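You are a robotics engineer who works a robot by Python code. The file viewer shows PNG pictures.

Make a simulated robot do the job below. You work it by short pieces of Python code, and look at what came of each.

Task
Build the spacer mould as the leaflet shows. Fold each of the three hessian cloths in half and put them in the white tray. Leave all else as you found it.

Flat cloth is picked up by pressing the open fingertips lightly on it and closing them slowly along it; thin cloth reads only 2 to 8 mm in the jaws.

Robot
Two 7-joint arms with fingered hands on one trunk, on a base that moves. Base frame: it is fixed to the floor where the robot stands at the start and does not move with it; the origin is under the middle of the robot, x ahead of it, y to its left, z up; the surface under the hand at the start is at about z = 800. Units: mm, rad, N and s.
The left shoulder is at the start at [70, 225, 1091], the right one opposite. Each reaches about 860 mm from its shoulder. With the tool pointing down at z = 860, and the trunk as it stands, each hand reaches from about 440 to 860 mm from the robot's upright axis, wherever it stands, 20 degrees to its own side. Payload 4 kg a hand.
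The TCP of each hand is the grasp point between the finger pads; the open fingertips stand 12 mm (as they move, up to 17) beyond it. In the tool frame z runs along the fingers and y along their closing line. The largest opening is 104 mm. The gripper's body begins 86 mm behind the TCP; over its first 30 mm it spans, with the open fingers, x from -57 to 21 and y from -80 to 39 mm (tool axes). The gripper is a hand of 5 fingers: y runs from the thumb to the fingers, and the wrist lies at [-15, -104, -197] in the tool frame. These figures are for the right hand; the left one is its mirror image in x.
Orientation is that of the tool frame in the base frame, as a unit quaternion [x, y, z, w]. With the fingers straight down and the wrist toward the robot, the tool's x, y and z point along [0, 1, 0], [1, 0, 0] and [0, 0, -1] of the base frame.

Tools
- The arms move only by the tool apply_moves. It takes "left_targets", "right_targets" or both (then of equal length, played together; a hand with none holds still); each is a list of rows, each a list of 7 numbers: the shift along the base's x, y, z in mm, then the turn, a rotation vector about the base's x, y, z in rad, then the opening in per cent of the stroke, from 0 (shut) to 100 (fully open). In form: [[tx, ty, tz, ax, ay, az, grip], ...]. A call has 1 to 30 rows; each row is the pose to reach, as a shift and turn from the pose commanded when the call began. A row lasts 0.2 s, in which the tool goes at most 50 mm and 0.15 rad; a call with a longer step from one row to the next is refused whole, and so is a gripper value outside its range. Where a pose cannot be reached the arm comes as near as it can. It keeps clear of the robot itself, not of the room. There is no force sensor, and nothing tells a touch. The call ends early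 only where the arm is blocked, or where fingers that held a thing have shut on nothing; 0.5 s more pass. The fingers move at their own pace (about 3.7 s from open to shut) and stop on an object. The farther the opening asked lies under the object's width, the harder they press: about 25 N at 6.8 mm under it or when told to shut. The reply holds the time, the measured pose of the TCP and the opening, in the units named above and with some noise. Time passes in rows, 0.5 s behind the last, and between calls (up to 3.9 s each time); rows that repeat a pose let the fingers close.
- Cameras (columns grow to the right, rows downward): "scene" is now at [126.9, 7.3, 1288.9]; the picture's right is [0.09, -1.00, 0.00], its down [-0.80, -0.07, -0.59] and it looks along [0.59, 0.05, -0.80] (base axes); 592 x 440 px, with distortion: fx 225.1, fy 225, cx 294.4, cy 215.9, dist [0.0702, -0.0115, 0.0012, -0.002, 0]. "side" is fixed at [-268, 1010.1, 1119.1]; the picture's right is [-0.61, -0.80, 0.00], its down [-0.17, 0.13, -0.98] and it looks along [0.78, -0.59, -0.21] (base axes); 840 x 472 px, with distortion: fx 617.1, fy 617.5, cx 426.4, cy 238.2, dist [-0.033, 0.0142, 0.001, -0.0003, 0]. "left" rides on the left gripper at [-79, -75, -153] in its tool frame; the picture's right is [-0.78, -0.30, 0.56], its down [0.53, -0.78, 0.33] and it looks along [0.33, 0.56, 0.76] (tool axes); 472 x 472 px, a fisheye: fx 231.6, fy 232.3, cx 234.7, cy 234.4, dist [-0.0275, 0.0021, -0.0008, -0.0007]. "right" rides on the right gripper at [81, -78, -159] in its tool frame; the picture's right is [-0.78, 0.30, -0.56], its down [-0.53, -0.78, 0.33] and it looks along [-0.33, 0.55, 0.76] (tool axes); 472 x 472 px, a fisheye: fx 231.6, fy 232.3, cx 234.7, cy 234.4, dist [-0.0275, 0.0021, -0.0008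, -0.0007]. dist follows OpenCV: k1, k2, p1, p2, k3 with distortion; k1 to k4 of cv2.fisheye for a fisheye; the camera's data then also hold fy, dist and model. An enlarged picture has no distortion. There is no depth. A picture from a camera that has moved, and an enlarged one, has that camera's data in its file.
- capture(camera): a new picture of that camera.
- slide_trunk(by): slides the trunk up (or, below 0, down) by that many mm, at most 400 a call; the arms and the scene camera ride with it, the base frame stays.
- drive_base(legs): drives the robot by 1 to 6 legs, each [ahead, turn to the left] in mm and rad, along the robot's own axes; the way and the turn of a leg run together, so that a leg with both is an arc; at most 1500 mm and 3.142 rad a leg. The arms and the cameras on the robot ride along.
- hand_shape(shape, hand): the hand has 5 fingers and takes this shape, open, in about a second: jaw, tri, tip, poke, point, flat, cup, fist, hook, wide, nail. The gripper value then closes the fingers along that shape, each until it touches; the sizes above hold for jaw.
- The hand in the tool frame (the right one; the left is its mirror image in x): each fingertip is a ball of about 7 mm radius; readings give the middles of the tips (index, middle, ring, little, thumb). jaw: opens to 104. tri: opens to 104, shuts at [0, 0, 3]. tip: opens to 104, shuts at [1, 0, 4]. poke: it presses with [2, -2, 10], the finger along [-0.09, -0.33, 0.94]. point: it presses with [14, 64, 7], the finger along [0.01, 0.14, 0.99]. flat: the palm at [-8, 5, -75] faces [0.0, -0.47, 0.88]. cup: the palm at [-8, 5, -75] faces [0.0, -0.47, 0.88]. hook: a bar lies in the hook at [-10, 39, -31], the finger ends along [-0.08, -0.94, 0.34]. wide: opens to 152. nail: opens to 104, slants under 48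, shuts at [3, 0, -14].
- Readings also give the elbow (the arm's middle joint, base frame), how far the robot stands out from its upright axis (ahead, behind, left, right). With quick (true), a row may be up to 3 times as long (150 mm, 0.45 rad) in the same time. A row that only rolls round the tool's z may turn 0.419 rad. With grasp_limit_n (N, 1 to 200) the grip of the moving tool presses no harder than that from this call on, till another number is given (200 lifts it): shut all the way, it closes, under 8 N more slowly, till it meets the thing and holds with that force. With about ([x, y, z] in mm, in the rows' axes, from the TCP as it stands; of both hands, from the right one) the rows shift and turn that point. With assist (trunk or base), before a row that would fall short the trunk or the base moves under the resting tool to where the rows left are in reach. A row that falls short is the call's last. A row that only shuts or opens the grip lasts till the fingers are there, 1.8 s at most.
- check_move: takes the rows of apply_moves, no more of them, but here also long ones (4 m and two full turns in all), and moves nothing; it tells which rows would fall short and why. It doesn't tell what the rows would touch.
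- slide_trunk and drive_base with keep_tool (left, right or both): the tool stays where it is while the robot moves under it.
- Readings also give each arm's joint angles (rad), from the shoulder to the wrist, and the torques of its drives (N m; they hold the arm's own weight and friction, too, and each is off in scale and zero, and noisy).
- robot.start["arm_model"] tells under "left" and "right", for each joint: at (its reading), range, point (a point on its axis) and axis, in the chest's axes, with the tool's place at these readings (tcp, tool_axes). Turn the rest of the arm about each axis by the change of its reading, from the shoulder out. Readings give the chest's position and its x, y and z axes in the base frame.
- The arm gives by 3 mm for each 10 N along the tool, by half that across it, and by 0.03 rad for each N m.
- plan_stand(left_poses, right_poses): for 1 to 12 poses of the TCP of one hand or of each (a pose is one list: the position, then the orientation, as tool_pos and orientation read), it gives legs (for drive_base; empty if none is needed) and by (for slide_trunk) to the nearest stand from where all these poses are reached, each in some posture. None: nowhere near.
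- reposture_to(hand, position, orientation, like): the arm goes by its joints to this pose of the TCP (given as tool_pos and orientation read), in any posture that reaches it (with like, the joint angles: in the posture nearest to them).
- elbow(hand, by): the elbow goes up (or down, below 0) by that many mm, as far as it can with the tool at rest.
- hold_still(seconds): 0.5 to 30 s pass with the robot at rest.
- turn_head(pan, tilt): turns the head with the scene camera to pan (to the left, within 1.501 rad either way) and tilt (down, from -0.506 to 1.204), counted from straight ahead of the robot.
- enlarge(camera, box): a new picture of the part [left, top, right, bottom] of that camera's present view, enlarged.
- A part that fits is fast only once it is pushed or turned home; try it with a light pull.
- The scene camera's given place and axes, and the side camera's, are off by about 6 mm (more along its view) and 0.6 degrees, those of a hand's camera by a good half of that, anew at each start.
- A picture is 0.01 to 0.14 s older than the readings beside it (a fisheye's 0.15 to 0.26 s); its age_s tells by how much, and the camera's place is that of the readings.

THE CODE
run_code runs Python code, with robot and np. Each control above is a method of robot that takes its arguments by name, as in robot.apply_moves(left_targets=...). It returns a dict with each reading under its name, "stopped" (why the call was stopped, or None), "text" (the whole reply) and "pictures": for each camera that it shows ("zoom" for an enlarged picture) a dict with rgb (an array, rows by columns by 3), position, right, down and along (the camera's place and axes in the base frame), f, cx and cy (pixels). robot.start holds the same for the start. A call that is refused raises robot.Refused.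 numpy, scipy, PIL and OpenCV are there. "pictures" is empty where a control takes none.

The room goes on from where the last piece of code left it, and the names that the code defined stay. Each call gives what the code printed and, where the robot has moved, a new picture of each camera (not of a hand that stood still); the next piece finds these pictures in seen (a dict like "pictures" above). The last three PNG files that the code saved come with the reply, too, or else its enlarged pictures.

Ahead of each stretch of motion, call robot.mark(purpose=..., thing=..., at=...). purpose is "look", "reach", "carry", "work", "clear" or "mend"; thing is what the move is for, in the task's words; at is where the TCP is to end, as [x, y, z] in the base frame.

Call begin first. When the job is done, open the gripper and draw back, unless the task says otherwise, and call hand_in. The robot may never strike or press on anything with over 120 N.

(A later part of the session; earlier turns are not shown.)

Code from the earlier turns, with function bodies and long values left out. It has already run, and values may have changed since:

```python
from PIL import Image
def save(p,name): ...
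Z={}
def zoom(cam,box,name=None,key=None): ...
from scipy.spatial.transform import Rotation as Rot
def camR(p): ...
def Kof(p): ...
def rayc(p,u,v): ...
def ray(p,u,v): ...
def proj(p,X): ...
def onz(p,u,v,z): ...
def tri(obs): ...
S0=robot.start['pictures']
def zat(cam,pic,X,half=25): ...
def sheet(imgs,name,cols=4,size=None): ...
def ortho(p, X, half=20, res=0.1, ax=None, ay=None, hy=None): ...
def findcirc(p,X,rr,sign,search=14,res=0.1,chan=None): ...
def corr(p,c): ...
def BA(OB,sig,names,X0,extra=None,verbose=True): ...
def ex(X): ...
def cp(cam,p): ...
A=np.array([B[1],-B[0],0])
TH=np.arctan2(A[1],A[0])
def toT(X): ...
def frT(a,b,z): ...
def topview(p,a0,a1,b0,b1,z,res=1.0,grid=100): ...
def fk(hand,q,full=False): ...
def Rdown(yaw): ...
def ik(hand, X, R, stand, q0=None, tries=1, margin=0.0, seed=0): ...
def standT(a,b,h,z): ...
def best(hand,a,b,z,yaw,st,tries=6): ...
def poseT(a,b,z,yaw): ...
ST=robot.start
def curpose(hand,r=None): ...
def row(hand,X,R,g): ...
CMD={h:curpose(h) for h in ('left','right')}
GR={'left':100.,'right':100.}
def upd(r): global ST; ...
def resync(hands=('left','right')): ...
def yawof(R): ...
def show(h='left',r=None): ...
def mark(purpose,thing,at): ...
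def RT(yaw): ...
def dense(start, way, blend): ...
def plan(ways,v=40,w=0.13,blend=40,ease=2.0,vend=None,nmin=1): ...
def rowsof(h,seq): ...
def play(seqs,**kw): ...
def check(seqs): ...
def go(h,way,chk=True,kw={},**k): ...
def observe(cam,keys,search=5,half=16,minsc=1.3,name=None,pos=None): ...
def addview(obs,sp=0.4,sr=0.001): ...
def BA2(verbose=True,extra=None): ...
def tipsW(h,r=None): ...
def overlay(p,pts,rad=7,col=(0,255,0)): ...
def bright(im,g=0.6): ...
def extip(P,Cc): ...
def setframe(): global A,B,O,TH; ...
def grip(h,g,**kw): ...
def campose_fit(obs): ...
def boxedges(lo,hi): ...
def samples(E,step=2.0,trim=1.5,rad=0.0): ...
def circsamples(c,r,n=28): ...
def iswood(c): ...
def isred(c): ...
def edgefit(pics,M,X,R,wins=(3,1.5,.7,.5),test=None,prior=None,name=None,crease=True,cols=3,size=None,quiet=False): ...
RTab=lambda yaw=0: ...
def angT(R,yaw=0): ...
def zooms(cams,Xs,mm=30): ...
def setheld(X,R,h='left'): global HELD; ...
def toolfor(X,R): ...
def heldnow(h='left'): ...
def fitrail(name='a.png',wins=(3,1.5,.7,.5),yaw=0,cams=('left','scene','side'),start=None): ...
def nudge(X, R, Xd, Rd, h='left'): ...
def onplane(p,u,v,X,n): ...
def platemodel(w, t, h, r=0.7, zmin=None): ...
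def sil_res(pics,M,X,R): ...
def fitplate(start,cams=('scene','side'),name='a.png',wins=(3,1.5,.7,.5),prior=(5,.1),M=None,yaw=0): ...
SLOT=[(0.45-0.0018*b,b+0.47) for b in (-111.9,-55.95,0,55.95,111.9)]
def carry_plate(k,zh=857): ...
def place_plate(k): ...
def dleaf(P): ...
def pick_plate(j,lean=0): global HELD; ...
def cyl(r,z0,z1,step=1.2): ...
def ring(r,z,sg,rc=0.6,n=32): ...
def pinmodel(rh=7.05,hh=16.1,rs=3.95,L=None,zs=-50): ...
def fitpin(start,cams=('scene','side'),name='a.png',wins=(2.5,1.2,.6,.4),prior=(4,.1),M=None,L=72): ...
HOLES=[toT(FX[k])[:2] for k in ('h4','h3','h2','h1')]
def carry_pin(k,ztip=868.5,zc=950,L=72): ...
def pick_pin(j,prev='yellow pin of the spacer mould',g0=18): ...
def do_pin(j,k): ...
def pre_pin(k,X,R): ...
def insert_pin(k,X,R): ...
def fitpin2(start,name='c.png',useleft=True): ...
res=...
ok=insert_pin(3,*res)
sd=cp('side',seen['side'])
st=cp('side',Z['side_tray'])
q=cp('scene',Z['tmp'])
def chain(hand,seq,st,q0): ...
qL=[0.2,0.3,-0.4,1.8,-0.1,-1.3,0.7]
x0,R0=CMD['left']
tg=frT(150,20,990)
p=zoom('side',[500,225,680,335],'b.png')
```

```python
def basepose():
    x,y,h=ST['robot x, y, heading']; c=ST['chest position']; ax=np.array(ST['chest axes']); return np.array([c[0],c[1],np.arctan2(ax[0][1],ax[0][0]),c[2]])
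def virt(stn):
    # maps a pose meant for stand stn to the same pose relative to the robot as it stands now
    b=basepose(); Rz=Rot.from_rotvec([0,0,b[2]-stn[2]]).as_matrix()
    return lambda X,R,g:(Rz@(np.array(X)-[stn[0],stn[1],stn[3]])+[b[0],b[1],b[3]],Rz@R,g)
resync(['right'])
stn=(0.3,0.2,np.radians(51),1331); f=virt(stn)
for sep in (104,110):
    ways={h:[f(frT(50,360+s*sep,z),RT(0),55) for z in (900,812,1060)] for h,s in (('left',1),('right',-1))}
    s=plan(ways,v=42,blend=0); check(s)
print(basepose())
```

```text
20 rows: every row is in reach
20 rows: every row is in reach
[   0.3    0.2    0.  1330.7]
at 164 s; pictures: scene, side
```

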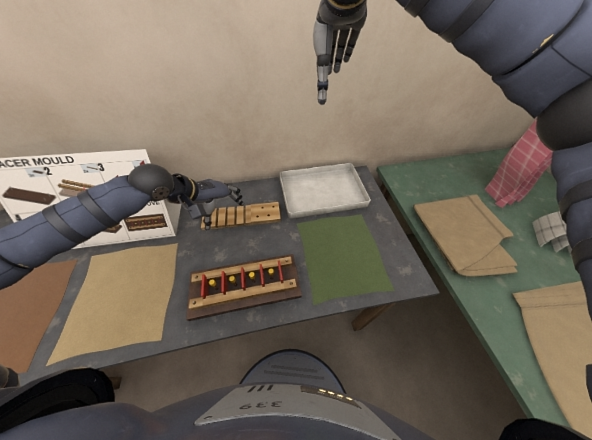

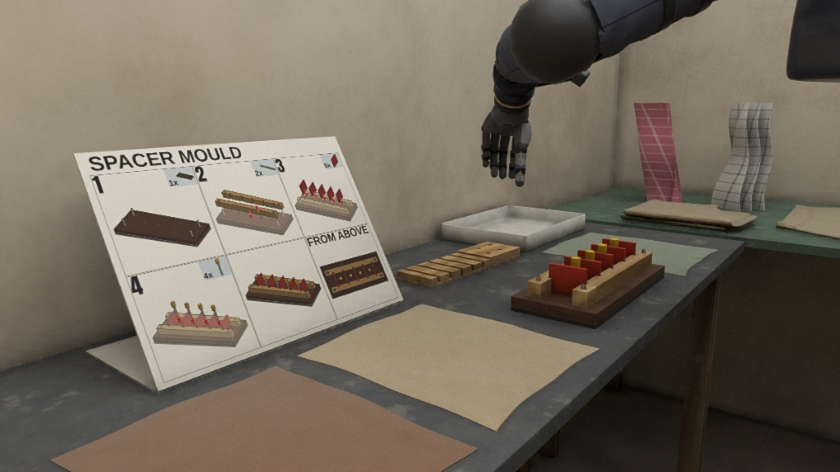

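```python
mark('reach','tan hessian cloth',frT(50,468,812))
r=upd(robot.drive_base(legs=[[0,0.89]])); print(r['text']); resync(); show('left'); show('right')
```

```text
time_s: 167.3
left_tool_pos: [134.7, 539.6, 991.5]
left_orientation: [0.6, 0.8, 0.001, 0.0]
left_gripper_width: 98.6
left_shape: jaw
left_fingertips: [[-5.8, 58.8, 3.1], [11.4, 58.9, 4.3], [26.8, 58.3, 0.1], [42.6, 57.7, -19.3], [0.0, -59.2, 2.2]]
left_joint angles: [0.592, 1.033, -0.815, 1.953, 1.018, -0.96, 0.148]
left_joint torques: [10.68, 7.6, 7.3, 3.9, 0.02, 0.75, 0.11]
left_elbow: [-274.0, 457.0, 1187.9]
right_tool_pos: [387.8, 462.8, 1312.6]
right_orientation: [0.335, 0.942, -0.001, 0.0]
right_gripper_width: 103.7
right_shape: jaw
right_fingertips: [[6.0, 58.4, 2.8], [-11.0, 59.1, 4.0], [-28.3, 59.1, 0.3], [-42.4, 57.1, -19.2], [0.0, -58.4, 1.8]]
right_joint angles: [1.728, 0.248, -1.223, 1.447, 1.07, -1.707, 1.082]
right_joint torques: [19.46, -0.62, 7.99, 0.83, -0.68, 0.28, -0.06]
right_elbow: [469.0, 122.0, 1388.0]
trunk travel left (down, up): [-826.0, 114.0]
robot x, y, heading: [0.5, 4.4, 0.892]
stands out: [680.0, 270.0, 580.0, 360.0]
chest position: [1.0, -0.0, 1330.7]
chest axes: [[0.6293, 0.7771, -0.0004], [-0.7771, 0.6293, 0.0006], [0.0007, 0.0, 1.0]]
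head pan, tilt: [0.089, 0.935]
left t 167.3 stop None T [-121.32  413.28  991.5 ] yaw 0.29 err [0. 0. 0.] [0. 0. 0.] w 98.6 q [ 0.59  1.03 -0.81  1.95  1.02 -0.96  0.15] elb [-274.0, 457.0, 1187.9] chest [1.0, -0.0, 1330.7]
right t 167.3 stop None T [ 100.88  269.79 1312.6 ] yaw 34.87 err [0. 0. 0.] [0. 0. 0.] w 103.7 q [ 1.73  0.25 -1.22  1.45  1.07 -1.71  1.08] elb [469.0, 122.0, 1388.0] chest [1.0, -0.0, 1330.7]
at 167 s; pictures: scene, right, left, side
```

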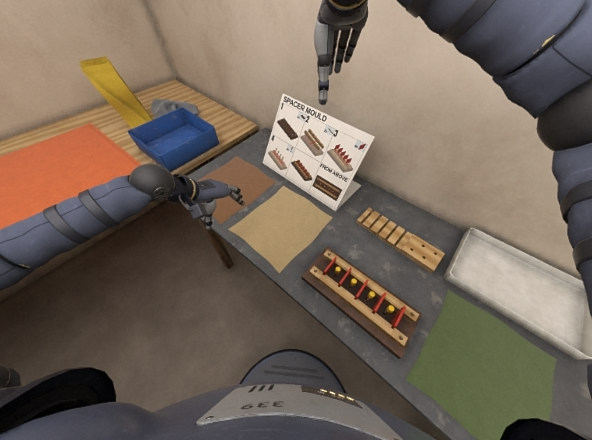

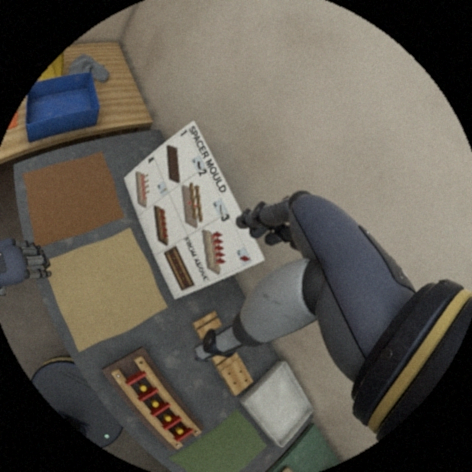

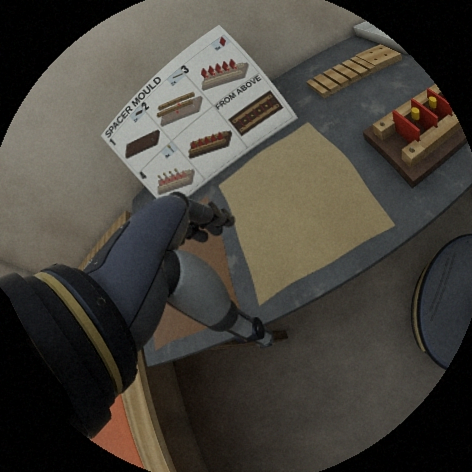

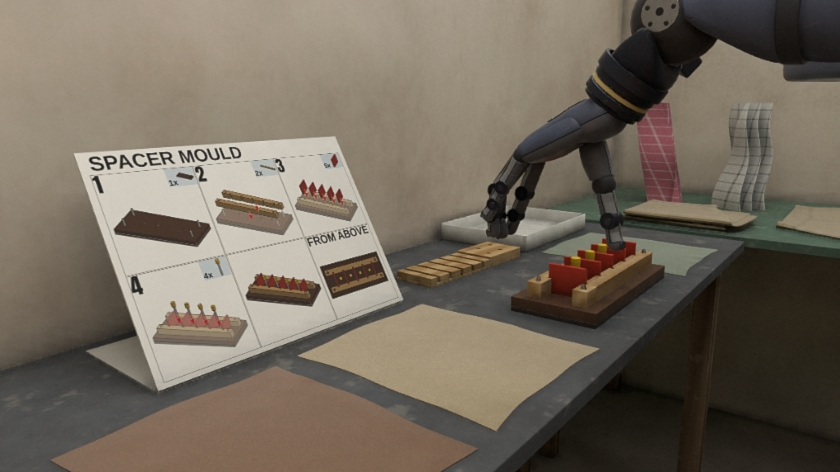

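```python
o=observe('scene',['pNL','pNR','pFL','pFR'],search=5); o=observe('left',['pNL','pFL'],search=5)
p=zoom('left',[205,110,405,315],key='tmp'); q=cp('left',p)
a=topview(q,-130,240,200,520,802,0.5,50)
p=zoom('scene',[220,175,345,285],key='tmp'); q=cp('scene',p)
b=topview(q,-130,240,200,520,802,0.5,50)
sheet([a,b],'a.png',cols=2)
Image.fromarray(topview(cp('scene',seen['scene']),-900,600,-700,1400,801,1.5,200)).save('b.png')
p=zoom('side',[440,370,560,440],'c.png')
```

```text
scene pNL d(T) [-0.46 -0.43] R 2.17 sc 2.4
scene pNR d(T) [-0.65 -0.55] R 2.18 sc 2.0
scene pFL d(T) [-0.35 -0.59] R 2.21 sc 1.5
scene pFR d(T) [-0.45 -0.48] R 2.20 sc 1.7
left pNL d(T) [-0.76 -0.32] R 2.12 sc 1.4
left pFL d(T) [-1.11 -0.24] R 2.02 sc 1.0
at 167 s; pictures: a.png, b.png, c.png
```

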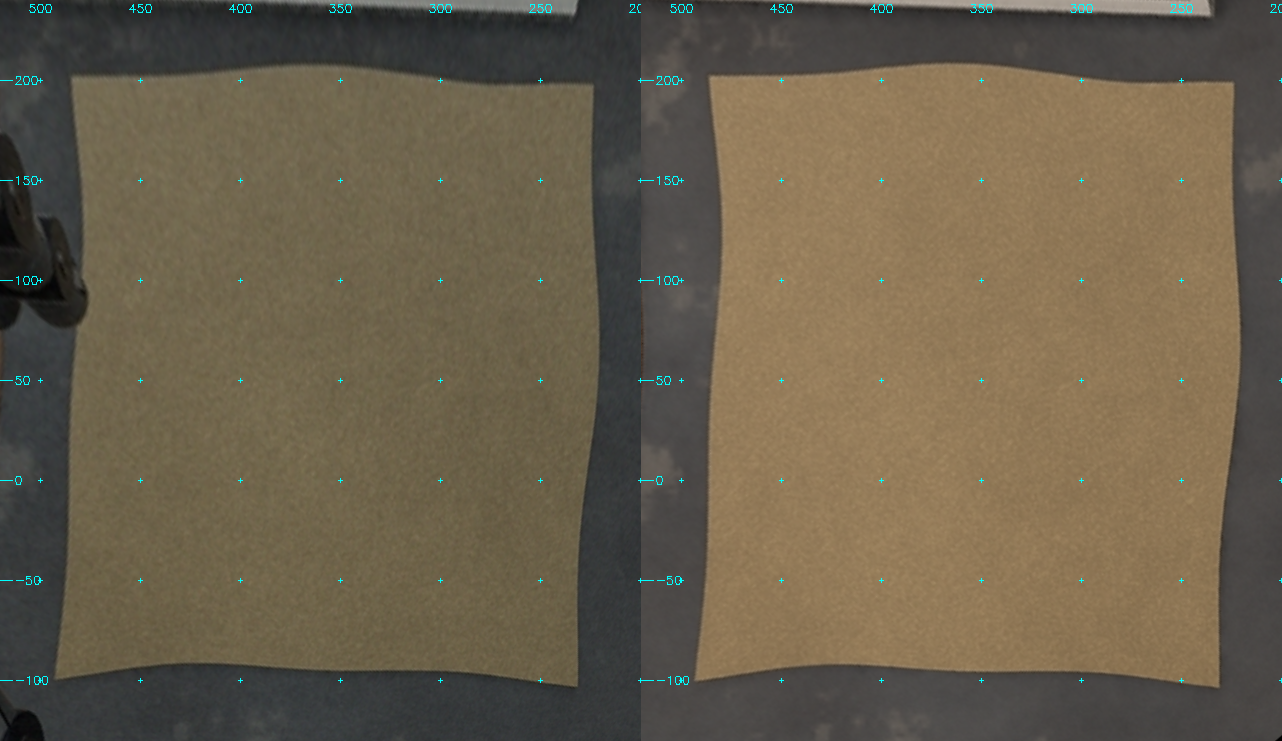

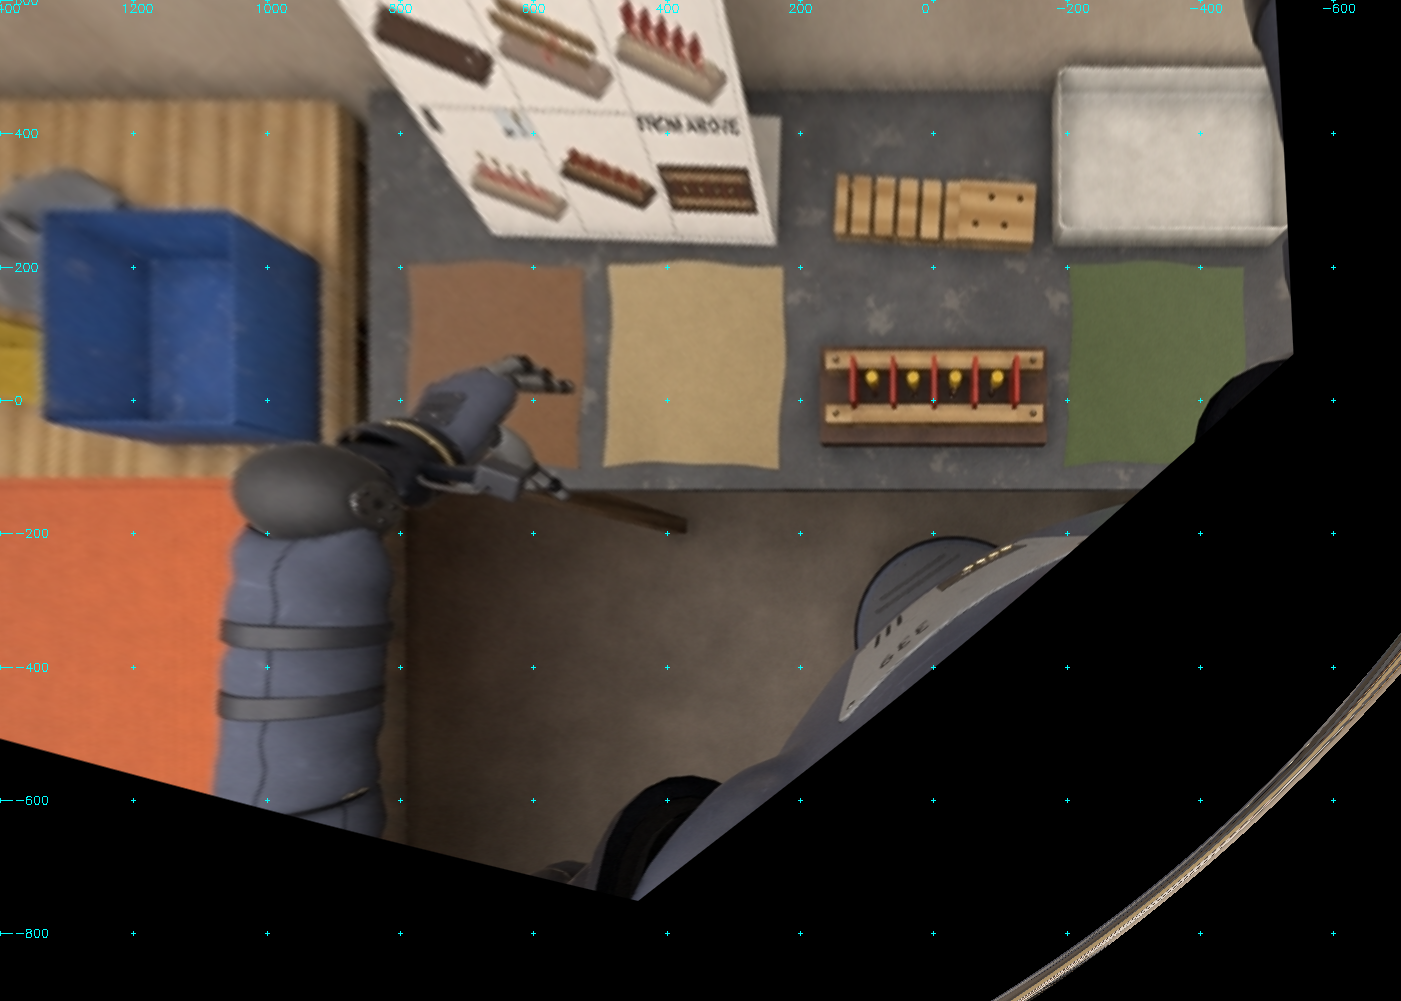

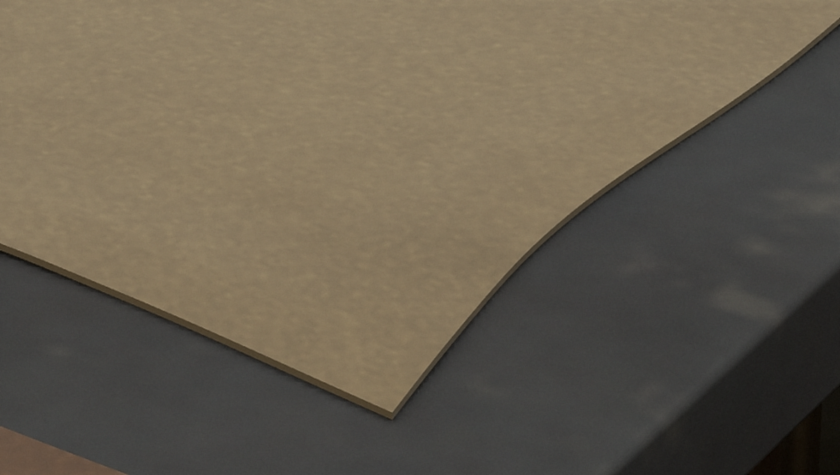

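```python
def go2(ways,chk=True,kw={},**k):
    s=plan(ways,**k)
    if chk and not check(s): raise RuntimeError('not in reach')
    r=play(s,**kw)
    for h in ways: show(h)
    return r
PP={'left':(52.5,458),'right':(49.5,248)}; cy=0.8
ways={h:[(frT(*PP[h],885),RT(cy),60),(frT(*PP[h],830),RT(cy),60),(frT(*PP[h],812),RT(cy),60)] for h in PP}
mark('reach','tan hessian cloth',frT(*PP['left'],812))
r=go2(ways,v=[44,25,7],blend=[35,0],kw=dict(grasp_limit_n=25))
for h in PP: print(h,r[h+'_fingertips'],r[h+'_joint torques'])
q=zooms(['side'],[frT(*PP[h],815) for h in PP],mm=45); sheet([bright(i['rgb'],.7) for i in q],'a.png',cols=2)
```

```text
17 rows: every row is in reach
left t 171.2 stop None T [ 52.57 457.53 813.3 ] yaw 0.61 err [ 0.07 -0.47  1.3 ] [-0.07 -0.09 -0.19] w 63.7 q [ 0.81  0.3  -0.9   0.71  1.14 -0.66 -0.52] elb [-44.0, 436.0, 1119.0] chest [0.1, -0.2, 1330.3]
right t 171.2 stop None T [ 49.1  248.42 812.8 ] yaw 0.86 err [-0.4   0.42  0.8 ] [ 0.02 -0.16  0.06] w 62.6 q [ 0.95  0.01 -1.7   1.08  0.41 -1.4   1.98] elb [375.0, 129.0, 1135.0] chest [0.1, -0.2, 1330.3]
left [[-5.9, 37.9, 3.6], [10.9, 38.2, 4.5], [27.3, 39.3, 0.5], [42.1, 41.0, -12.2], [0.1, -39.4, 2.9]] [15.07, 2.97, 3.79, 4.58, 0.13, 0.61, 0.08]
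right [[6.2, 38.0, 4.2], [-11.7, 38.9, 3.7], [-26.7, 38.6, -0.3], [-42.6, 41.2, -12.3], [0.5, -39.4, 3.2]] [16.76, -4.08, 6.18, 3.79, -0.61, -0.37, -0.04]
at 171 s; pictures: scene, right, left, side, a.png
```

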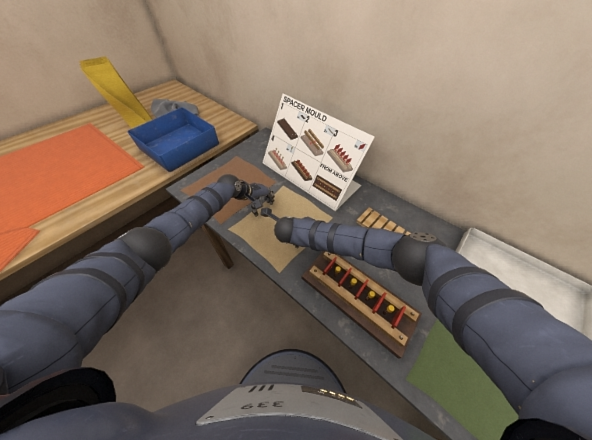

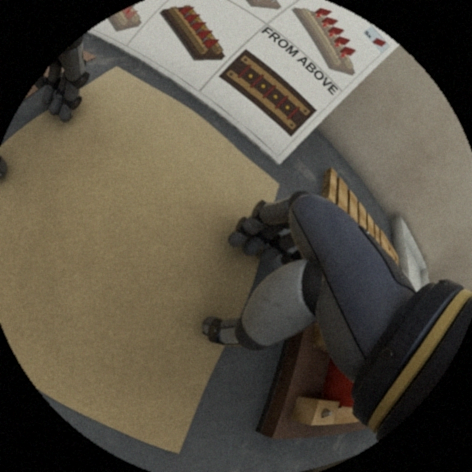

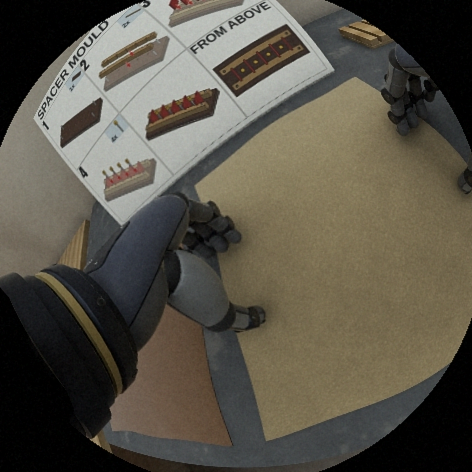

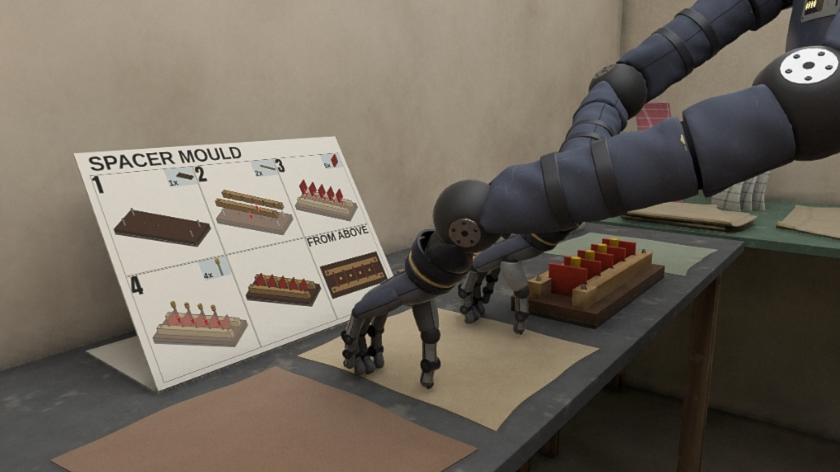

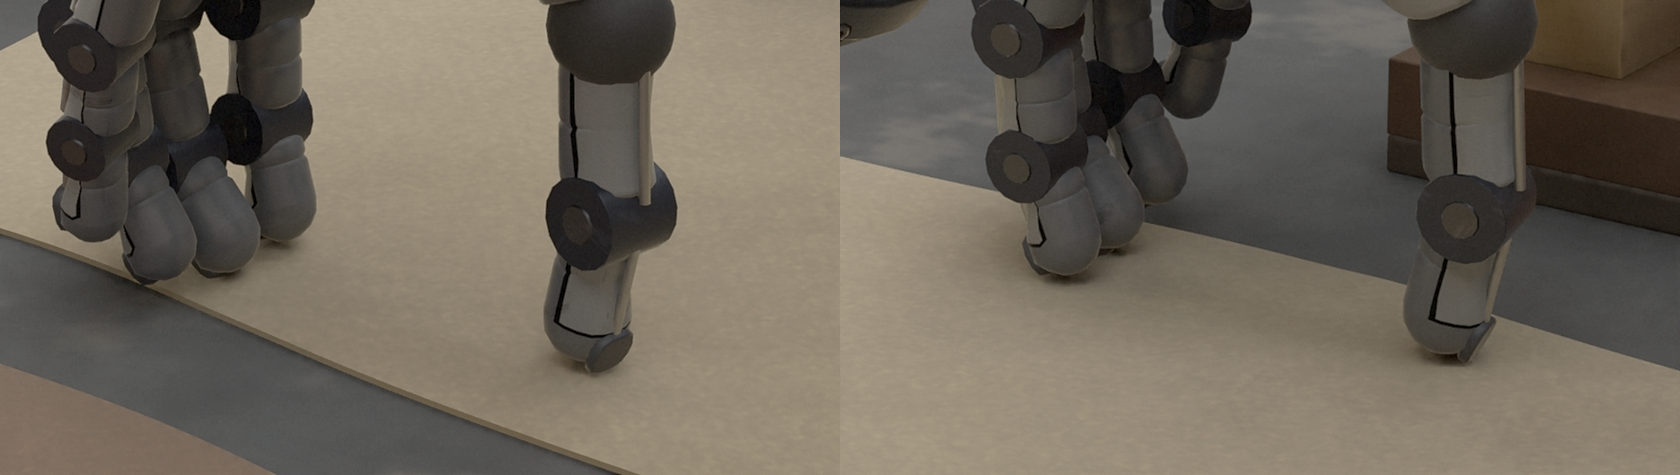

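```python
mark('work','tan hessian cloth',frT(*PP['left'],810))
r=play({h:[(CMD[h][0]+[0,0,-1.5-d],CMD[h][1],60) for d in (0,1.5)] for h in PP}); show('left'); show('right')
for h in PP: print(h,r[h+'_fingertips'],r[h+'_joint torques'])
q=zooms(['side'],[frT(*PP[h],815) for h in PP],mm=45); sheet([bright(i['rgb'],.7) for i in q],'a.png',cols=2)
```

```text
left t 171.9 stop None T [ 52.64 457.41 812.6 ] yaw 0.54 err [ 0.14 -0.59  3.6 ] [ 0.02 -0.16 -0.26] w 63.5 q [ 0.81  0.3  -0.9   0.69  1.15 -0.65 -0.53] elb [-42.0, 435.0, 1120.0] chest [-0.4, -1.2, 1330.4]
right t 171.9 stop None T [ 48.94 248.25 812.1 ] yaw 0.86 err [-0.56  0.25  3.1 ] [ 0.21 -0.3   0.06] w 62.9 q [ 0.94  0.01 -1.7   1.07  0.4  -1.4   1.98] elb [374.0, 129.0, 1134.0] chest [-0.4, -1.2, 1330.4]
left [[-5.9, 37.9, 3.6], [10.9, 38.2, 4.5], [27.3, 39.3, 0.5], [42.1, 41.0, -12.2], [0.1, -39.4, 2.9]] [14.53, 2.64, 3.79, 3.19, 0.04, 0.43, -0.01]
right [[6.2, 38.0, 4.2], [-11.7, 38.9, 3.7], [-26.7, 38.6, -0.3], [-42.6, 41.2, -12.3], [0.5, -39.4, 3.2]] [13.04, -3.92, 5.27, 3.24, 0.12, -0.32, -0.14]
at 172 s; pictures: scene, side, a.png
```

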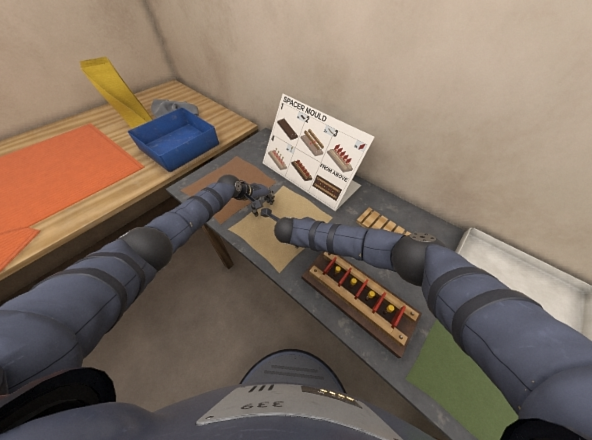

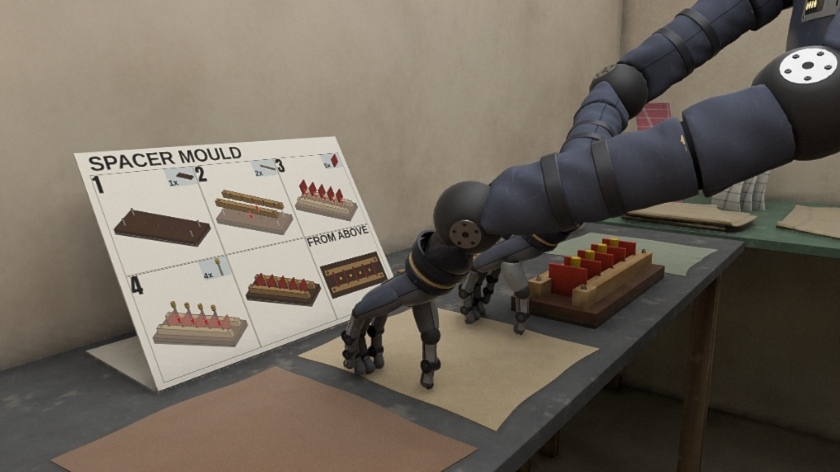

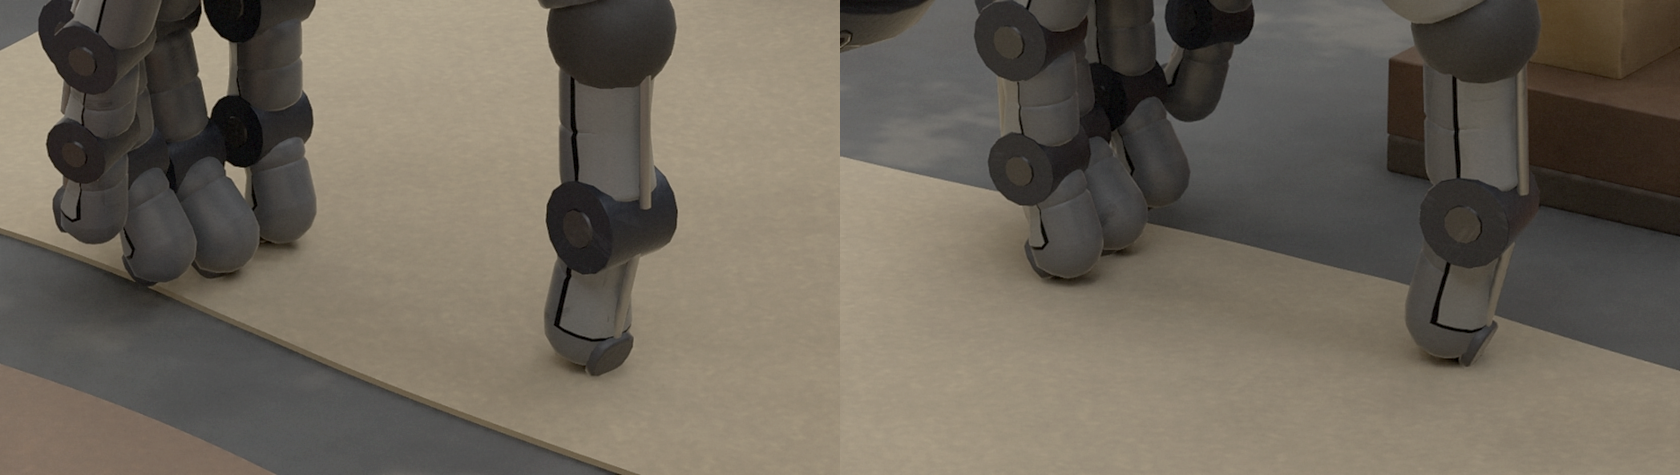

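```python
def closeto(gs):
    r=play({h:[(CMD[h][0],CMD[h][1],g) for g in gs] for h in ('left','right')}); show('left'); show('right')
    for h in ('left','right'): print(h,r[h+'_fingertips'])
    return r
r=closeto([55,50,45,40])
q=zooms(['side'],[frT(*PP[h],815) for h in PP],mm=55); sheet([bright(i['rgb'],.7) for i in q],'a.png',cols=2)
def handtop(h,a0,a1,b0,b1,res=0.8,z=802):
    return topview(cp(h,robot.capture(camera=h)['pictures'][h]),a0,a1,b0,b1,z,res,50)
sheet([handtop('left',-130,240,200,520),handtop('right',-130,240,200,520)],'b.png',cols=2)
```

```text
STOPPED stopped in row 3 (left hand): the held thing left the tool; the commanded pose is now the measured one
time_s: 174.9
left_tool_pos: [290.2, 630.6, 813.2]
left_orientation: [0.598, 0.801, 0.002, 0.003]
left_gripper_width: 52.9
left_shape: jaw
left_fingertips: [[-5.6, 36.1, 5.2], [9.9, 31.5, 4.2], [27.0, 31.2, -0.1], [43.3, 33.2, -12.1], [0.1, -33.4, 4.2]]
left_joint angles: [0.812, 0.302, -0.894, 0.702, 1.15, -0.654, -0.532]
left_joint torques: [14.58, 2.98, 3.49, 3.49, 0.03, 0.45, 0.06]
left_elbow: [-43.0, 435.0, 1119.0]
right_tool_pos: [345.7, 427.8, 811.7]
right_orientation: [0.596, 0.803, 0.002, 0.002]
right_gripper_width: 22.7
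right_shape: jaw
right_fingertips: [[5.9, 14.4, 3.2], [-11.3, 19
left t 174.9 stop stopped in row 3 (left hand): the held thing left the tool; the commanded pose is now the measured one T [ 53.22 457.97 813.2 ] yaw 0.54 err [0. 0. 0.] [0. 0. 0.] w 52.9 q [ 0.81  0.3  -0.89  0.7   1.15 -0.65 -0.53] elb [-43.0, 435.0, 1119.0] chest [0.1, -0.6, 1330.2]
right t 174.9 stop stopped in row 3 (left hand): the held thing left the tool; the commanded pose is now the measured one T [ 50.77 247.73 811.7 ] yaw 0.86 err [0. 0. 0.] [0. 0. 0.] w 22.7 q [ 0.94  0.01 -1.7   1.07  0.41 -1.4   1.98] elb [375.0, 129.0, 1134.0] chest [0.1, -0.6, 1330.2]
left [[-5.6, 36.1, 5.2], [9.9, 31.5, 4.2], [27.0, 31.2, -0.1], [43.3, 33.2, -12.1], [0.1, -33.4, 4.2]]
right [[5.9, 14.4, 3.2], [-11.3, 19.2, 2.5], [-27.6, 12.7, 0.4], [-43.8, 14.8, -12.0], [1.7, -14.9, 2.4]]
at 175 s; pictures: scene, right, left, side, a.png, b.png
```

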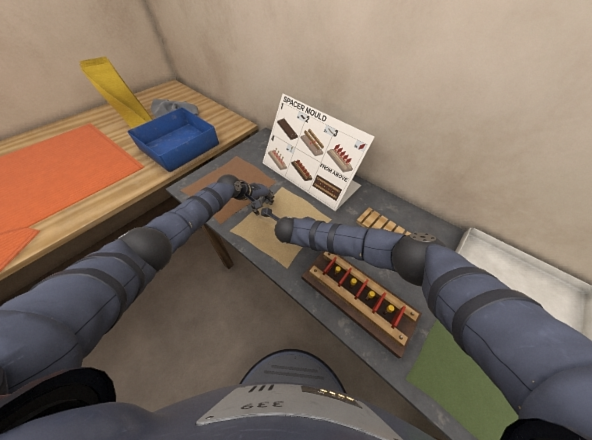

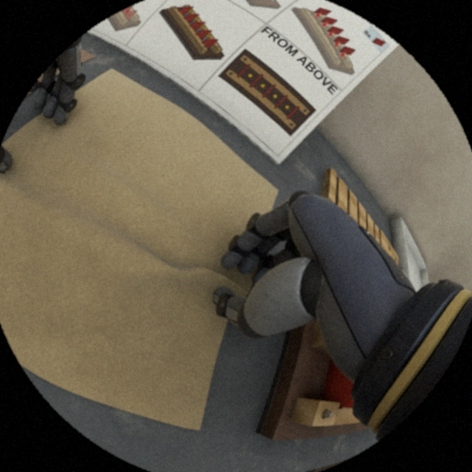

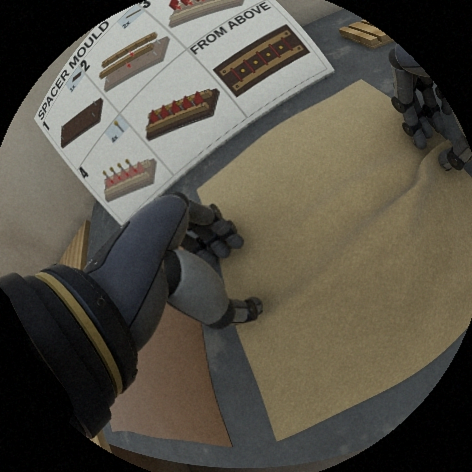

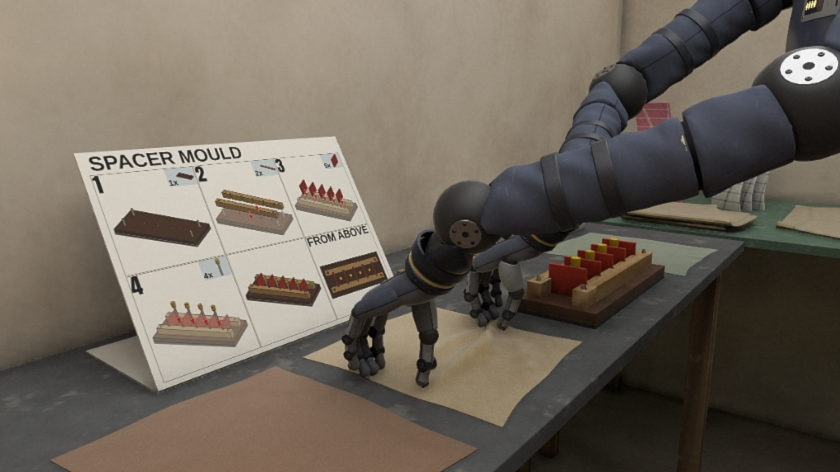

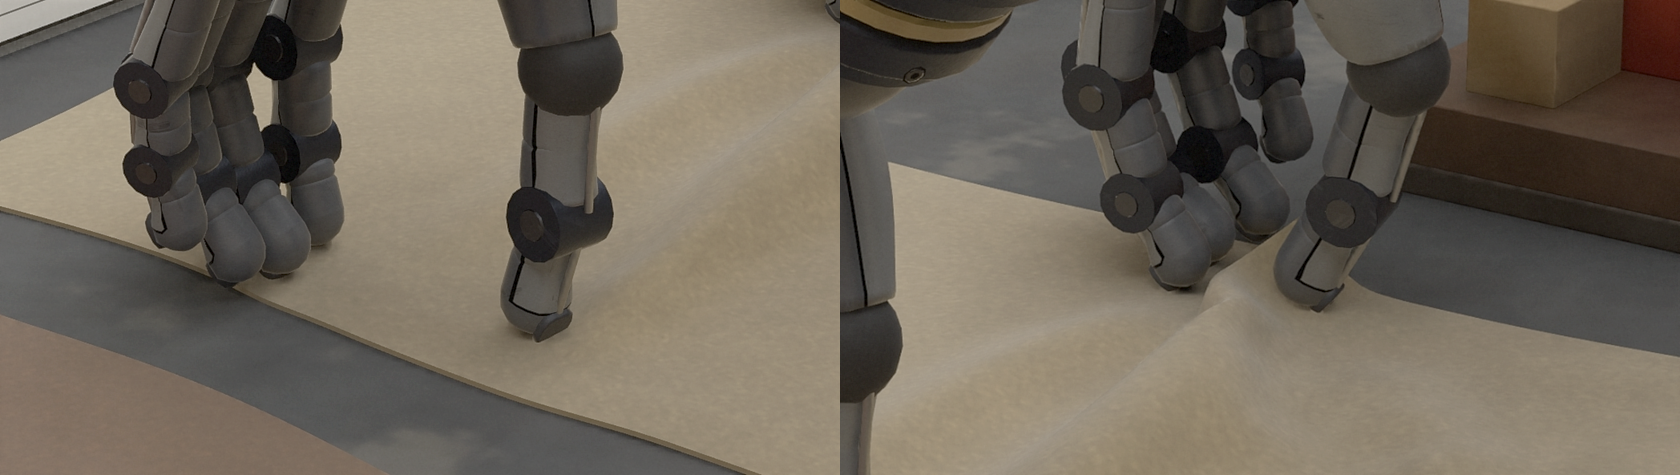

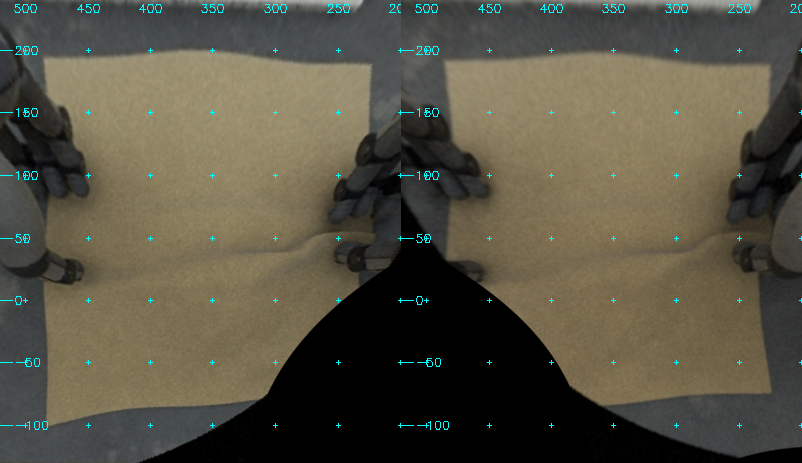

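```python
GR['left']=50; GR['right']=22
L0,R0=CMD['left'],CMD['right']
n=9
seq={'left':[(L0[0]+[0,0,-1.7],L0[1],50)]+[(L0[0]+[0,0,-1.7],L0[1],0) for i in range(n)],
     'right':[(R0[0]+[0,0,-0.8],R0[1],22)]+[(R0[0]+[0,0,-0.8]+A*min(5,1.5*(i+1)),R0[1],0) for i in range(n)]}
seq={h:s[:5] for h,s in seq.items()}
r=play(seq); show('left'); show('right')
for h in PP: print(h,r[h+'_fingertips'])
q=zooms(['side'],[frT(*PP[h],815) for h in PP],mm=55); sheet([bright(i['rgb'],.7) for i in q],'a.png',cols=2)
sheet([handtop('left',-130,240,200,520),handtop('right',-130,240,200,520)],'b.png',cols=2)
```

```text
left t 176.4 stop None T [ 52.57 458.26 812.9 ] yaw 0.61 err [-0.65  0.29  1.4 ] [0.16 0.02 0.07] w 29.4 q [ 0.81  0.3  -0.89  0.69  1.15 -0.65 -0.54] elb [-43.0, 435.0, 1119.0] chest [-0.9, -1.3, 1330.2]
right t 176.4 stop None T [ 52.09 248.7  812.5 ] yaw 1.02 err [-3.68  0.97  1.6 ] [0.02 0.41 0.16] w 8.1 q [ 0.94  0.02 -1.69  1.06  0.41 -1.38  1.97] elb [375.0, 129.0, 1135.0] chest [-0.9, -1.3, 1330.2]
left [[-6.1, 19.8, 4.7], [11.6, 19.2, 4.3], [26.9, 13.2, 0.5], [43.2, 15.4, -11.8], [-0.1, -26.7, 2.9]]
right [[6.1, 1.8, 3.7], [-10.7, 18.0, 2.9], [-27.7, 0.8, 0.6], [-41.7, 3.5, -12.1], [0.0, -14.3, 2.7]]
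at 178 s; pictures: scene, right, left, side, a.png, b.png
```

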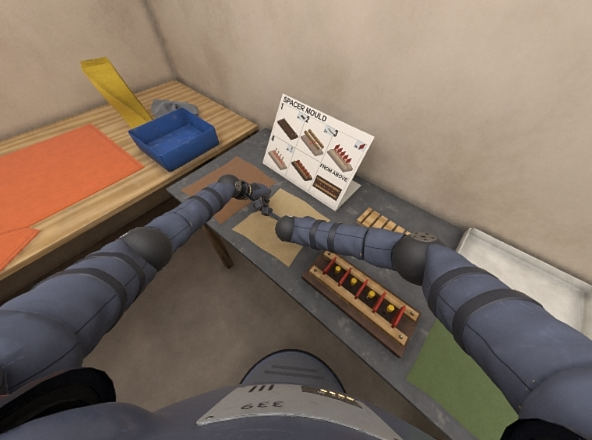

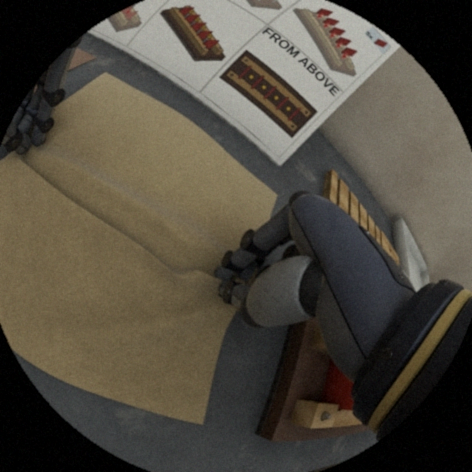

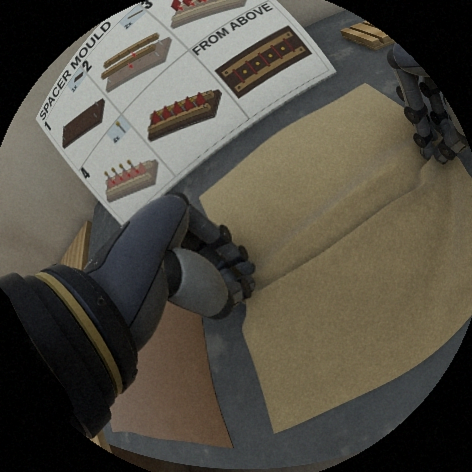

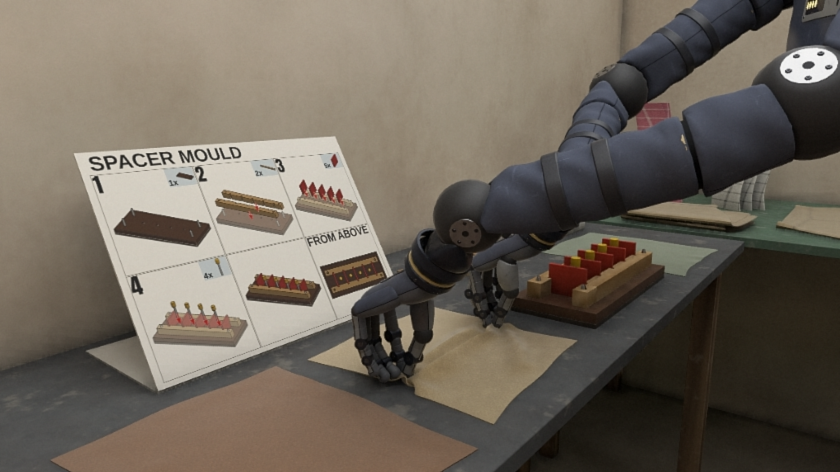

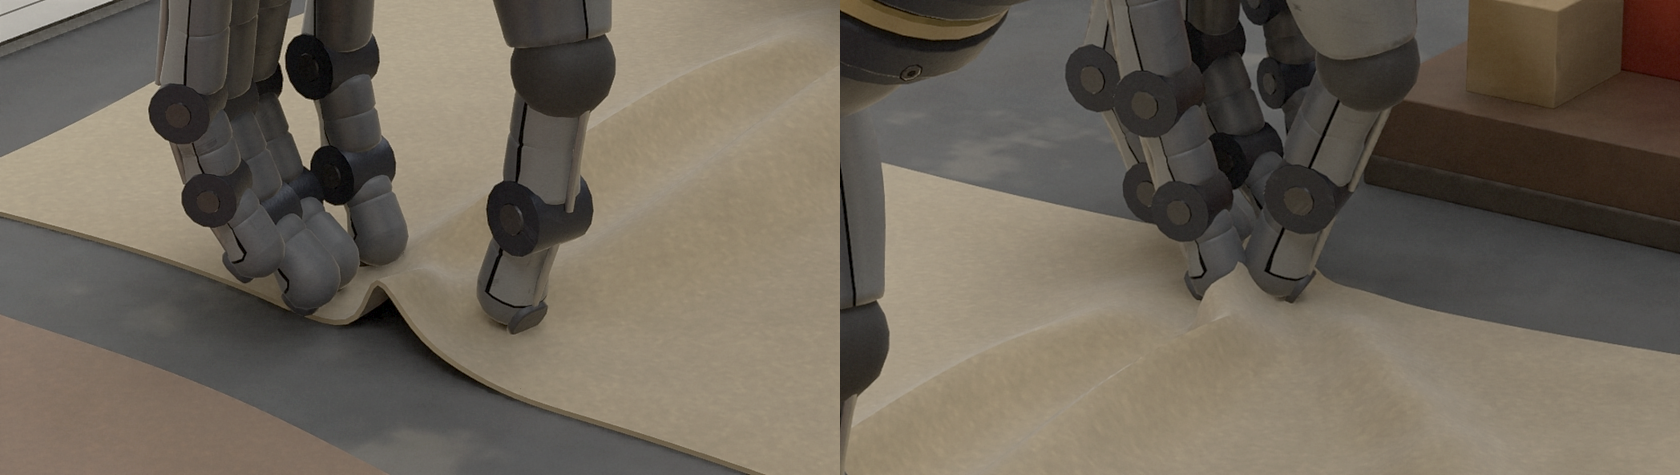

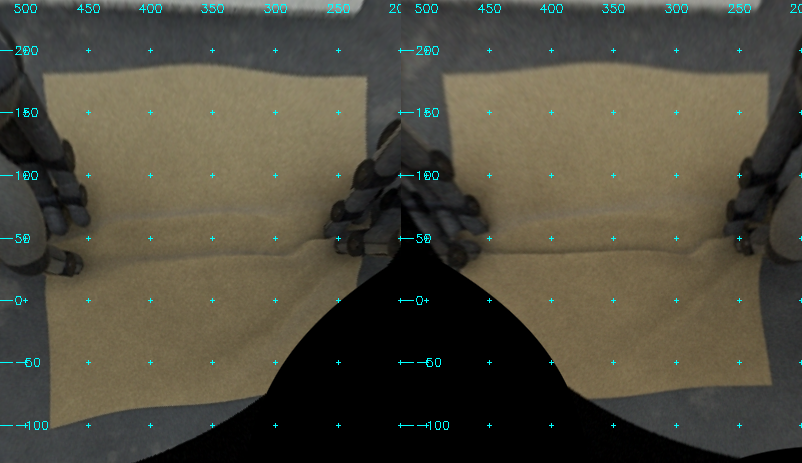

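```python
r=robot.capture(camera='side'); print({k:v for k,v in r.items() if k not in('pictures','text')}); upd(r)
q=zooms(['side'],[frT(*PP[h],815) for h in PP],mm=45); sheet([bright(i['rgb'],.7) for i in q],'a.png',cols=2)
sheet([handtop('left',-130,240,200,520),handtop('right',-130,240,200,520)],'b.png',cols=2)
q=zooms(['left'],[frT(*PP['left'],808)],mm=40)+zooms(['right'],[frT(*PP['right'],808)],mm=40); sheet([bright(i['rgb'],.7) for i in q],'c.png',cols=2)
```

```text
{'stopped': None, 'taken': ''}
at 178 s; pictures: a.png, b.png, c.png
```

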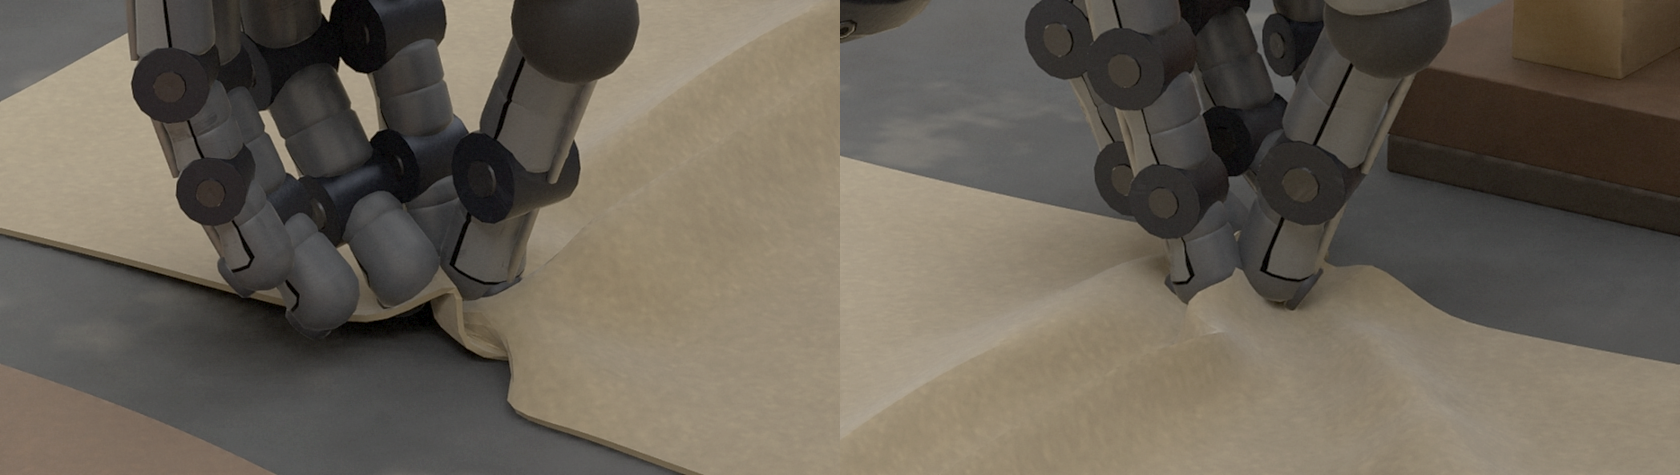

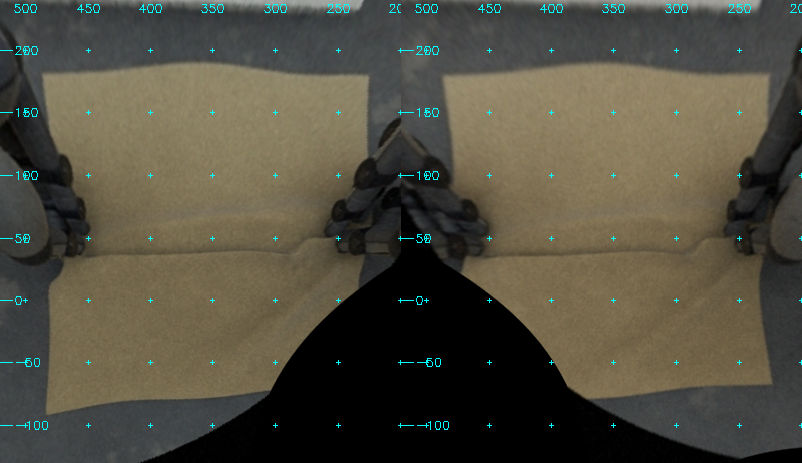

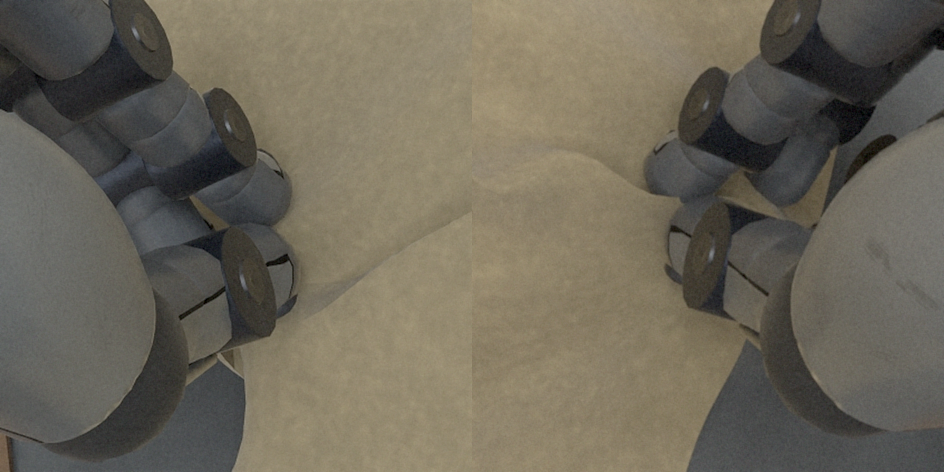

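```python
mark('work','tan hessian cloth',frT(*PP['left'],1040))
r=go2({h:[(frT(51,PP[h][1],870),RT(cy),0)] for h in PP},v=12,ease=2)
for h in PP: print(h,r[h+'_fingertips'])
q=zooms(['side'],[frT(*PP[h],850) for h in PP],mm=65); sheet([bright(i['rgb'],.7) for i in q],'a.png',cols=2)
```

```text
7 rows: every row is in reach
left t 180.1 stop None T [ 50.53 458.74 868.4 ] yaw 0.61 err [-0.47  0.74 -1.6 ] [-0.34  0.11 -0.19] w 0.0 q [ 0.82  0.41 -0.9   0.96  1.05 -0.79 -0.32] elb [-73.0, 452.0, 1129.0] chest [0.3, 0.4, 1330.2]
right t 180.1 stop None T [ 49.91 248.71 868.6 ] yaw 0.86 err [-1.09  0.71 -1.4 ] [ 0.   -0.    0.06] w 0.8 q [ 1.02  0.08 -1.65  1.26  0.46 -1.53  1.97] elb [400.0, 128.0, 1156.0] chest [0.3, 0.4, 1330.2]
left [[-6.4, 1.1, 3.2], [7.6, -2.8, 2.0], [27.3, 0.8, 0.4], [42.3, 2.2, -12.0], [-2.6, -12.7, 1.8]]
right [[6.6, 2.3, 4.5], [-11.5, 13.1, 2.1], [-26.6, 3.1, 1.0], [-43.1, 4.4, -12.8], [-4.6, -2.6, 1.2]]
at 180 s; pictures: scene, right, left, side, a.png
```

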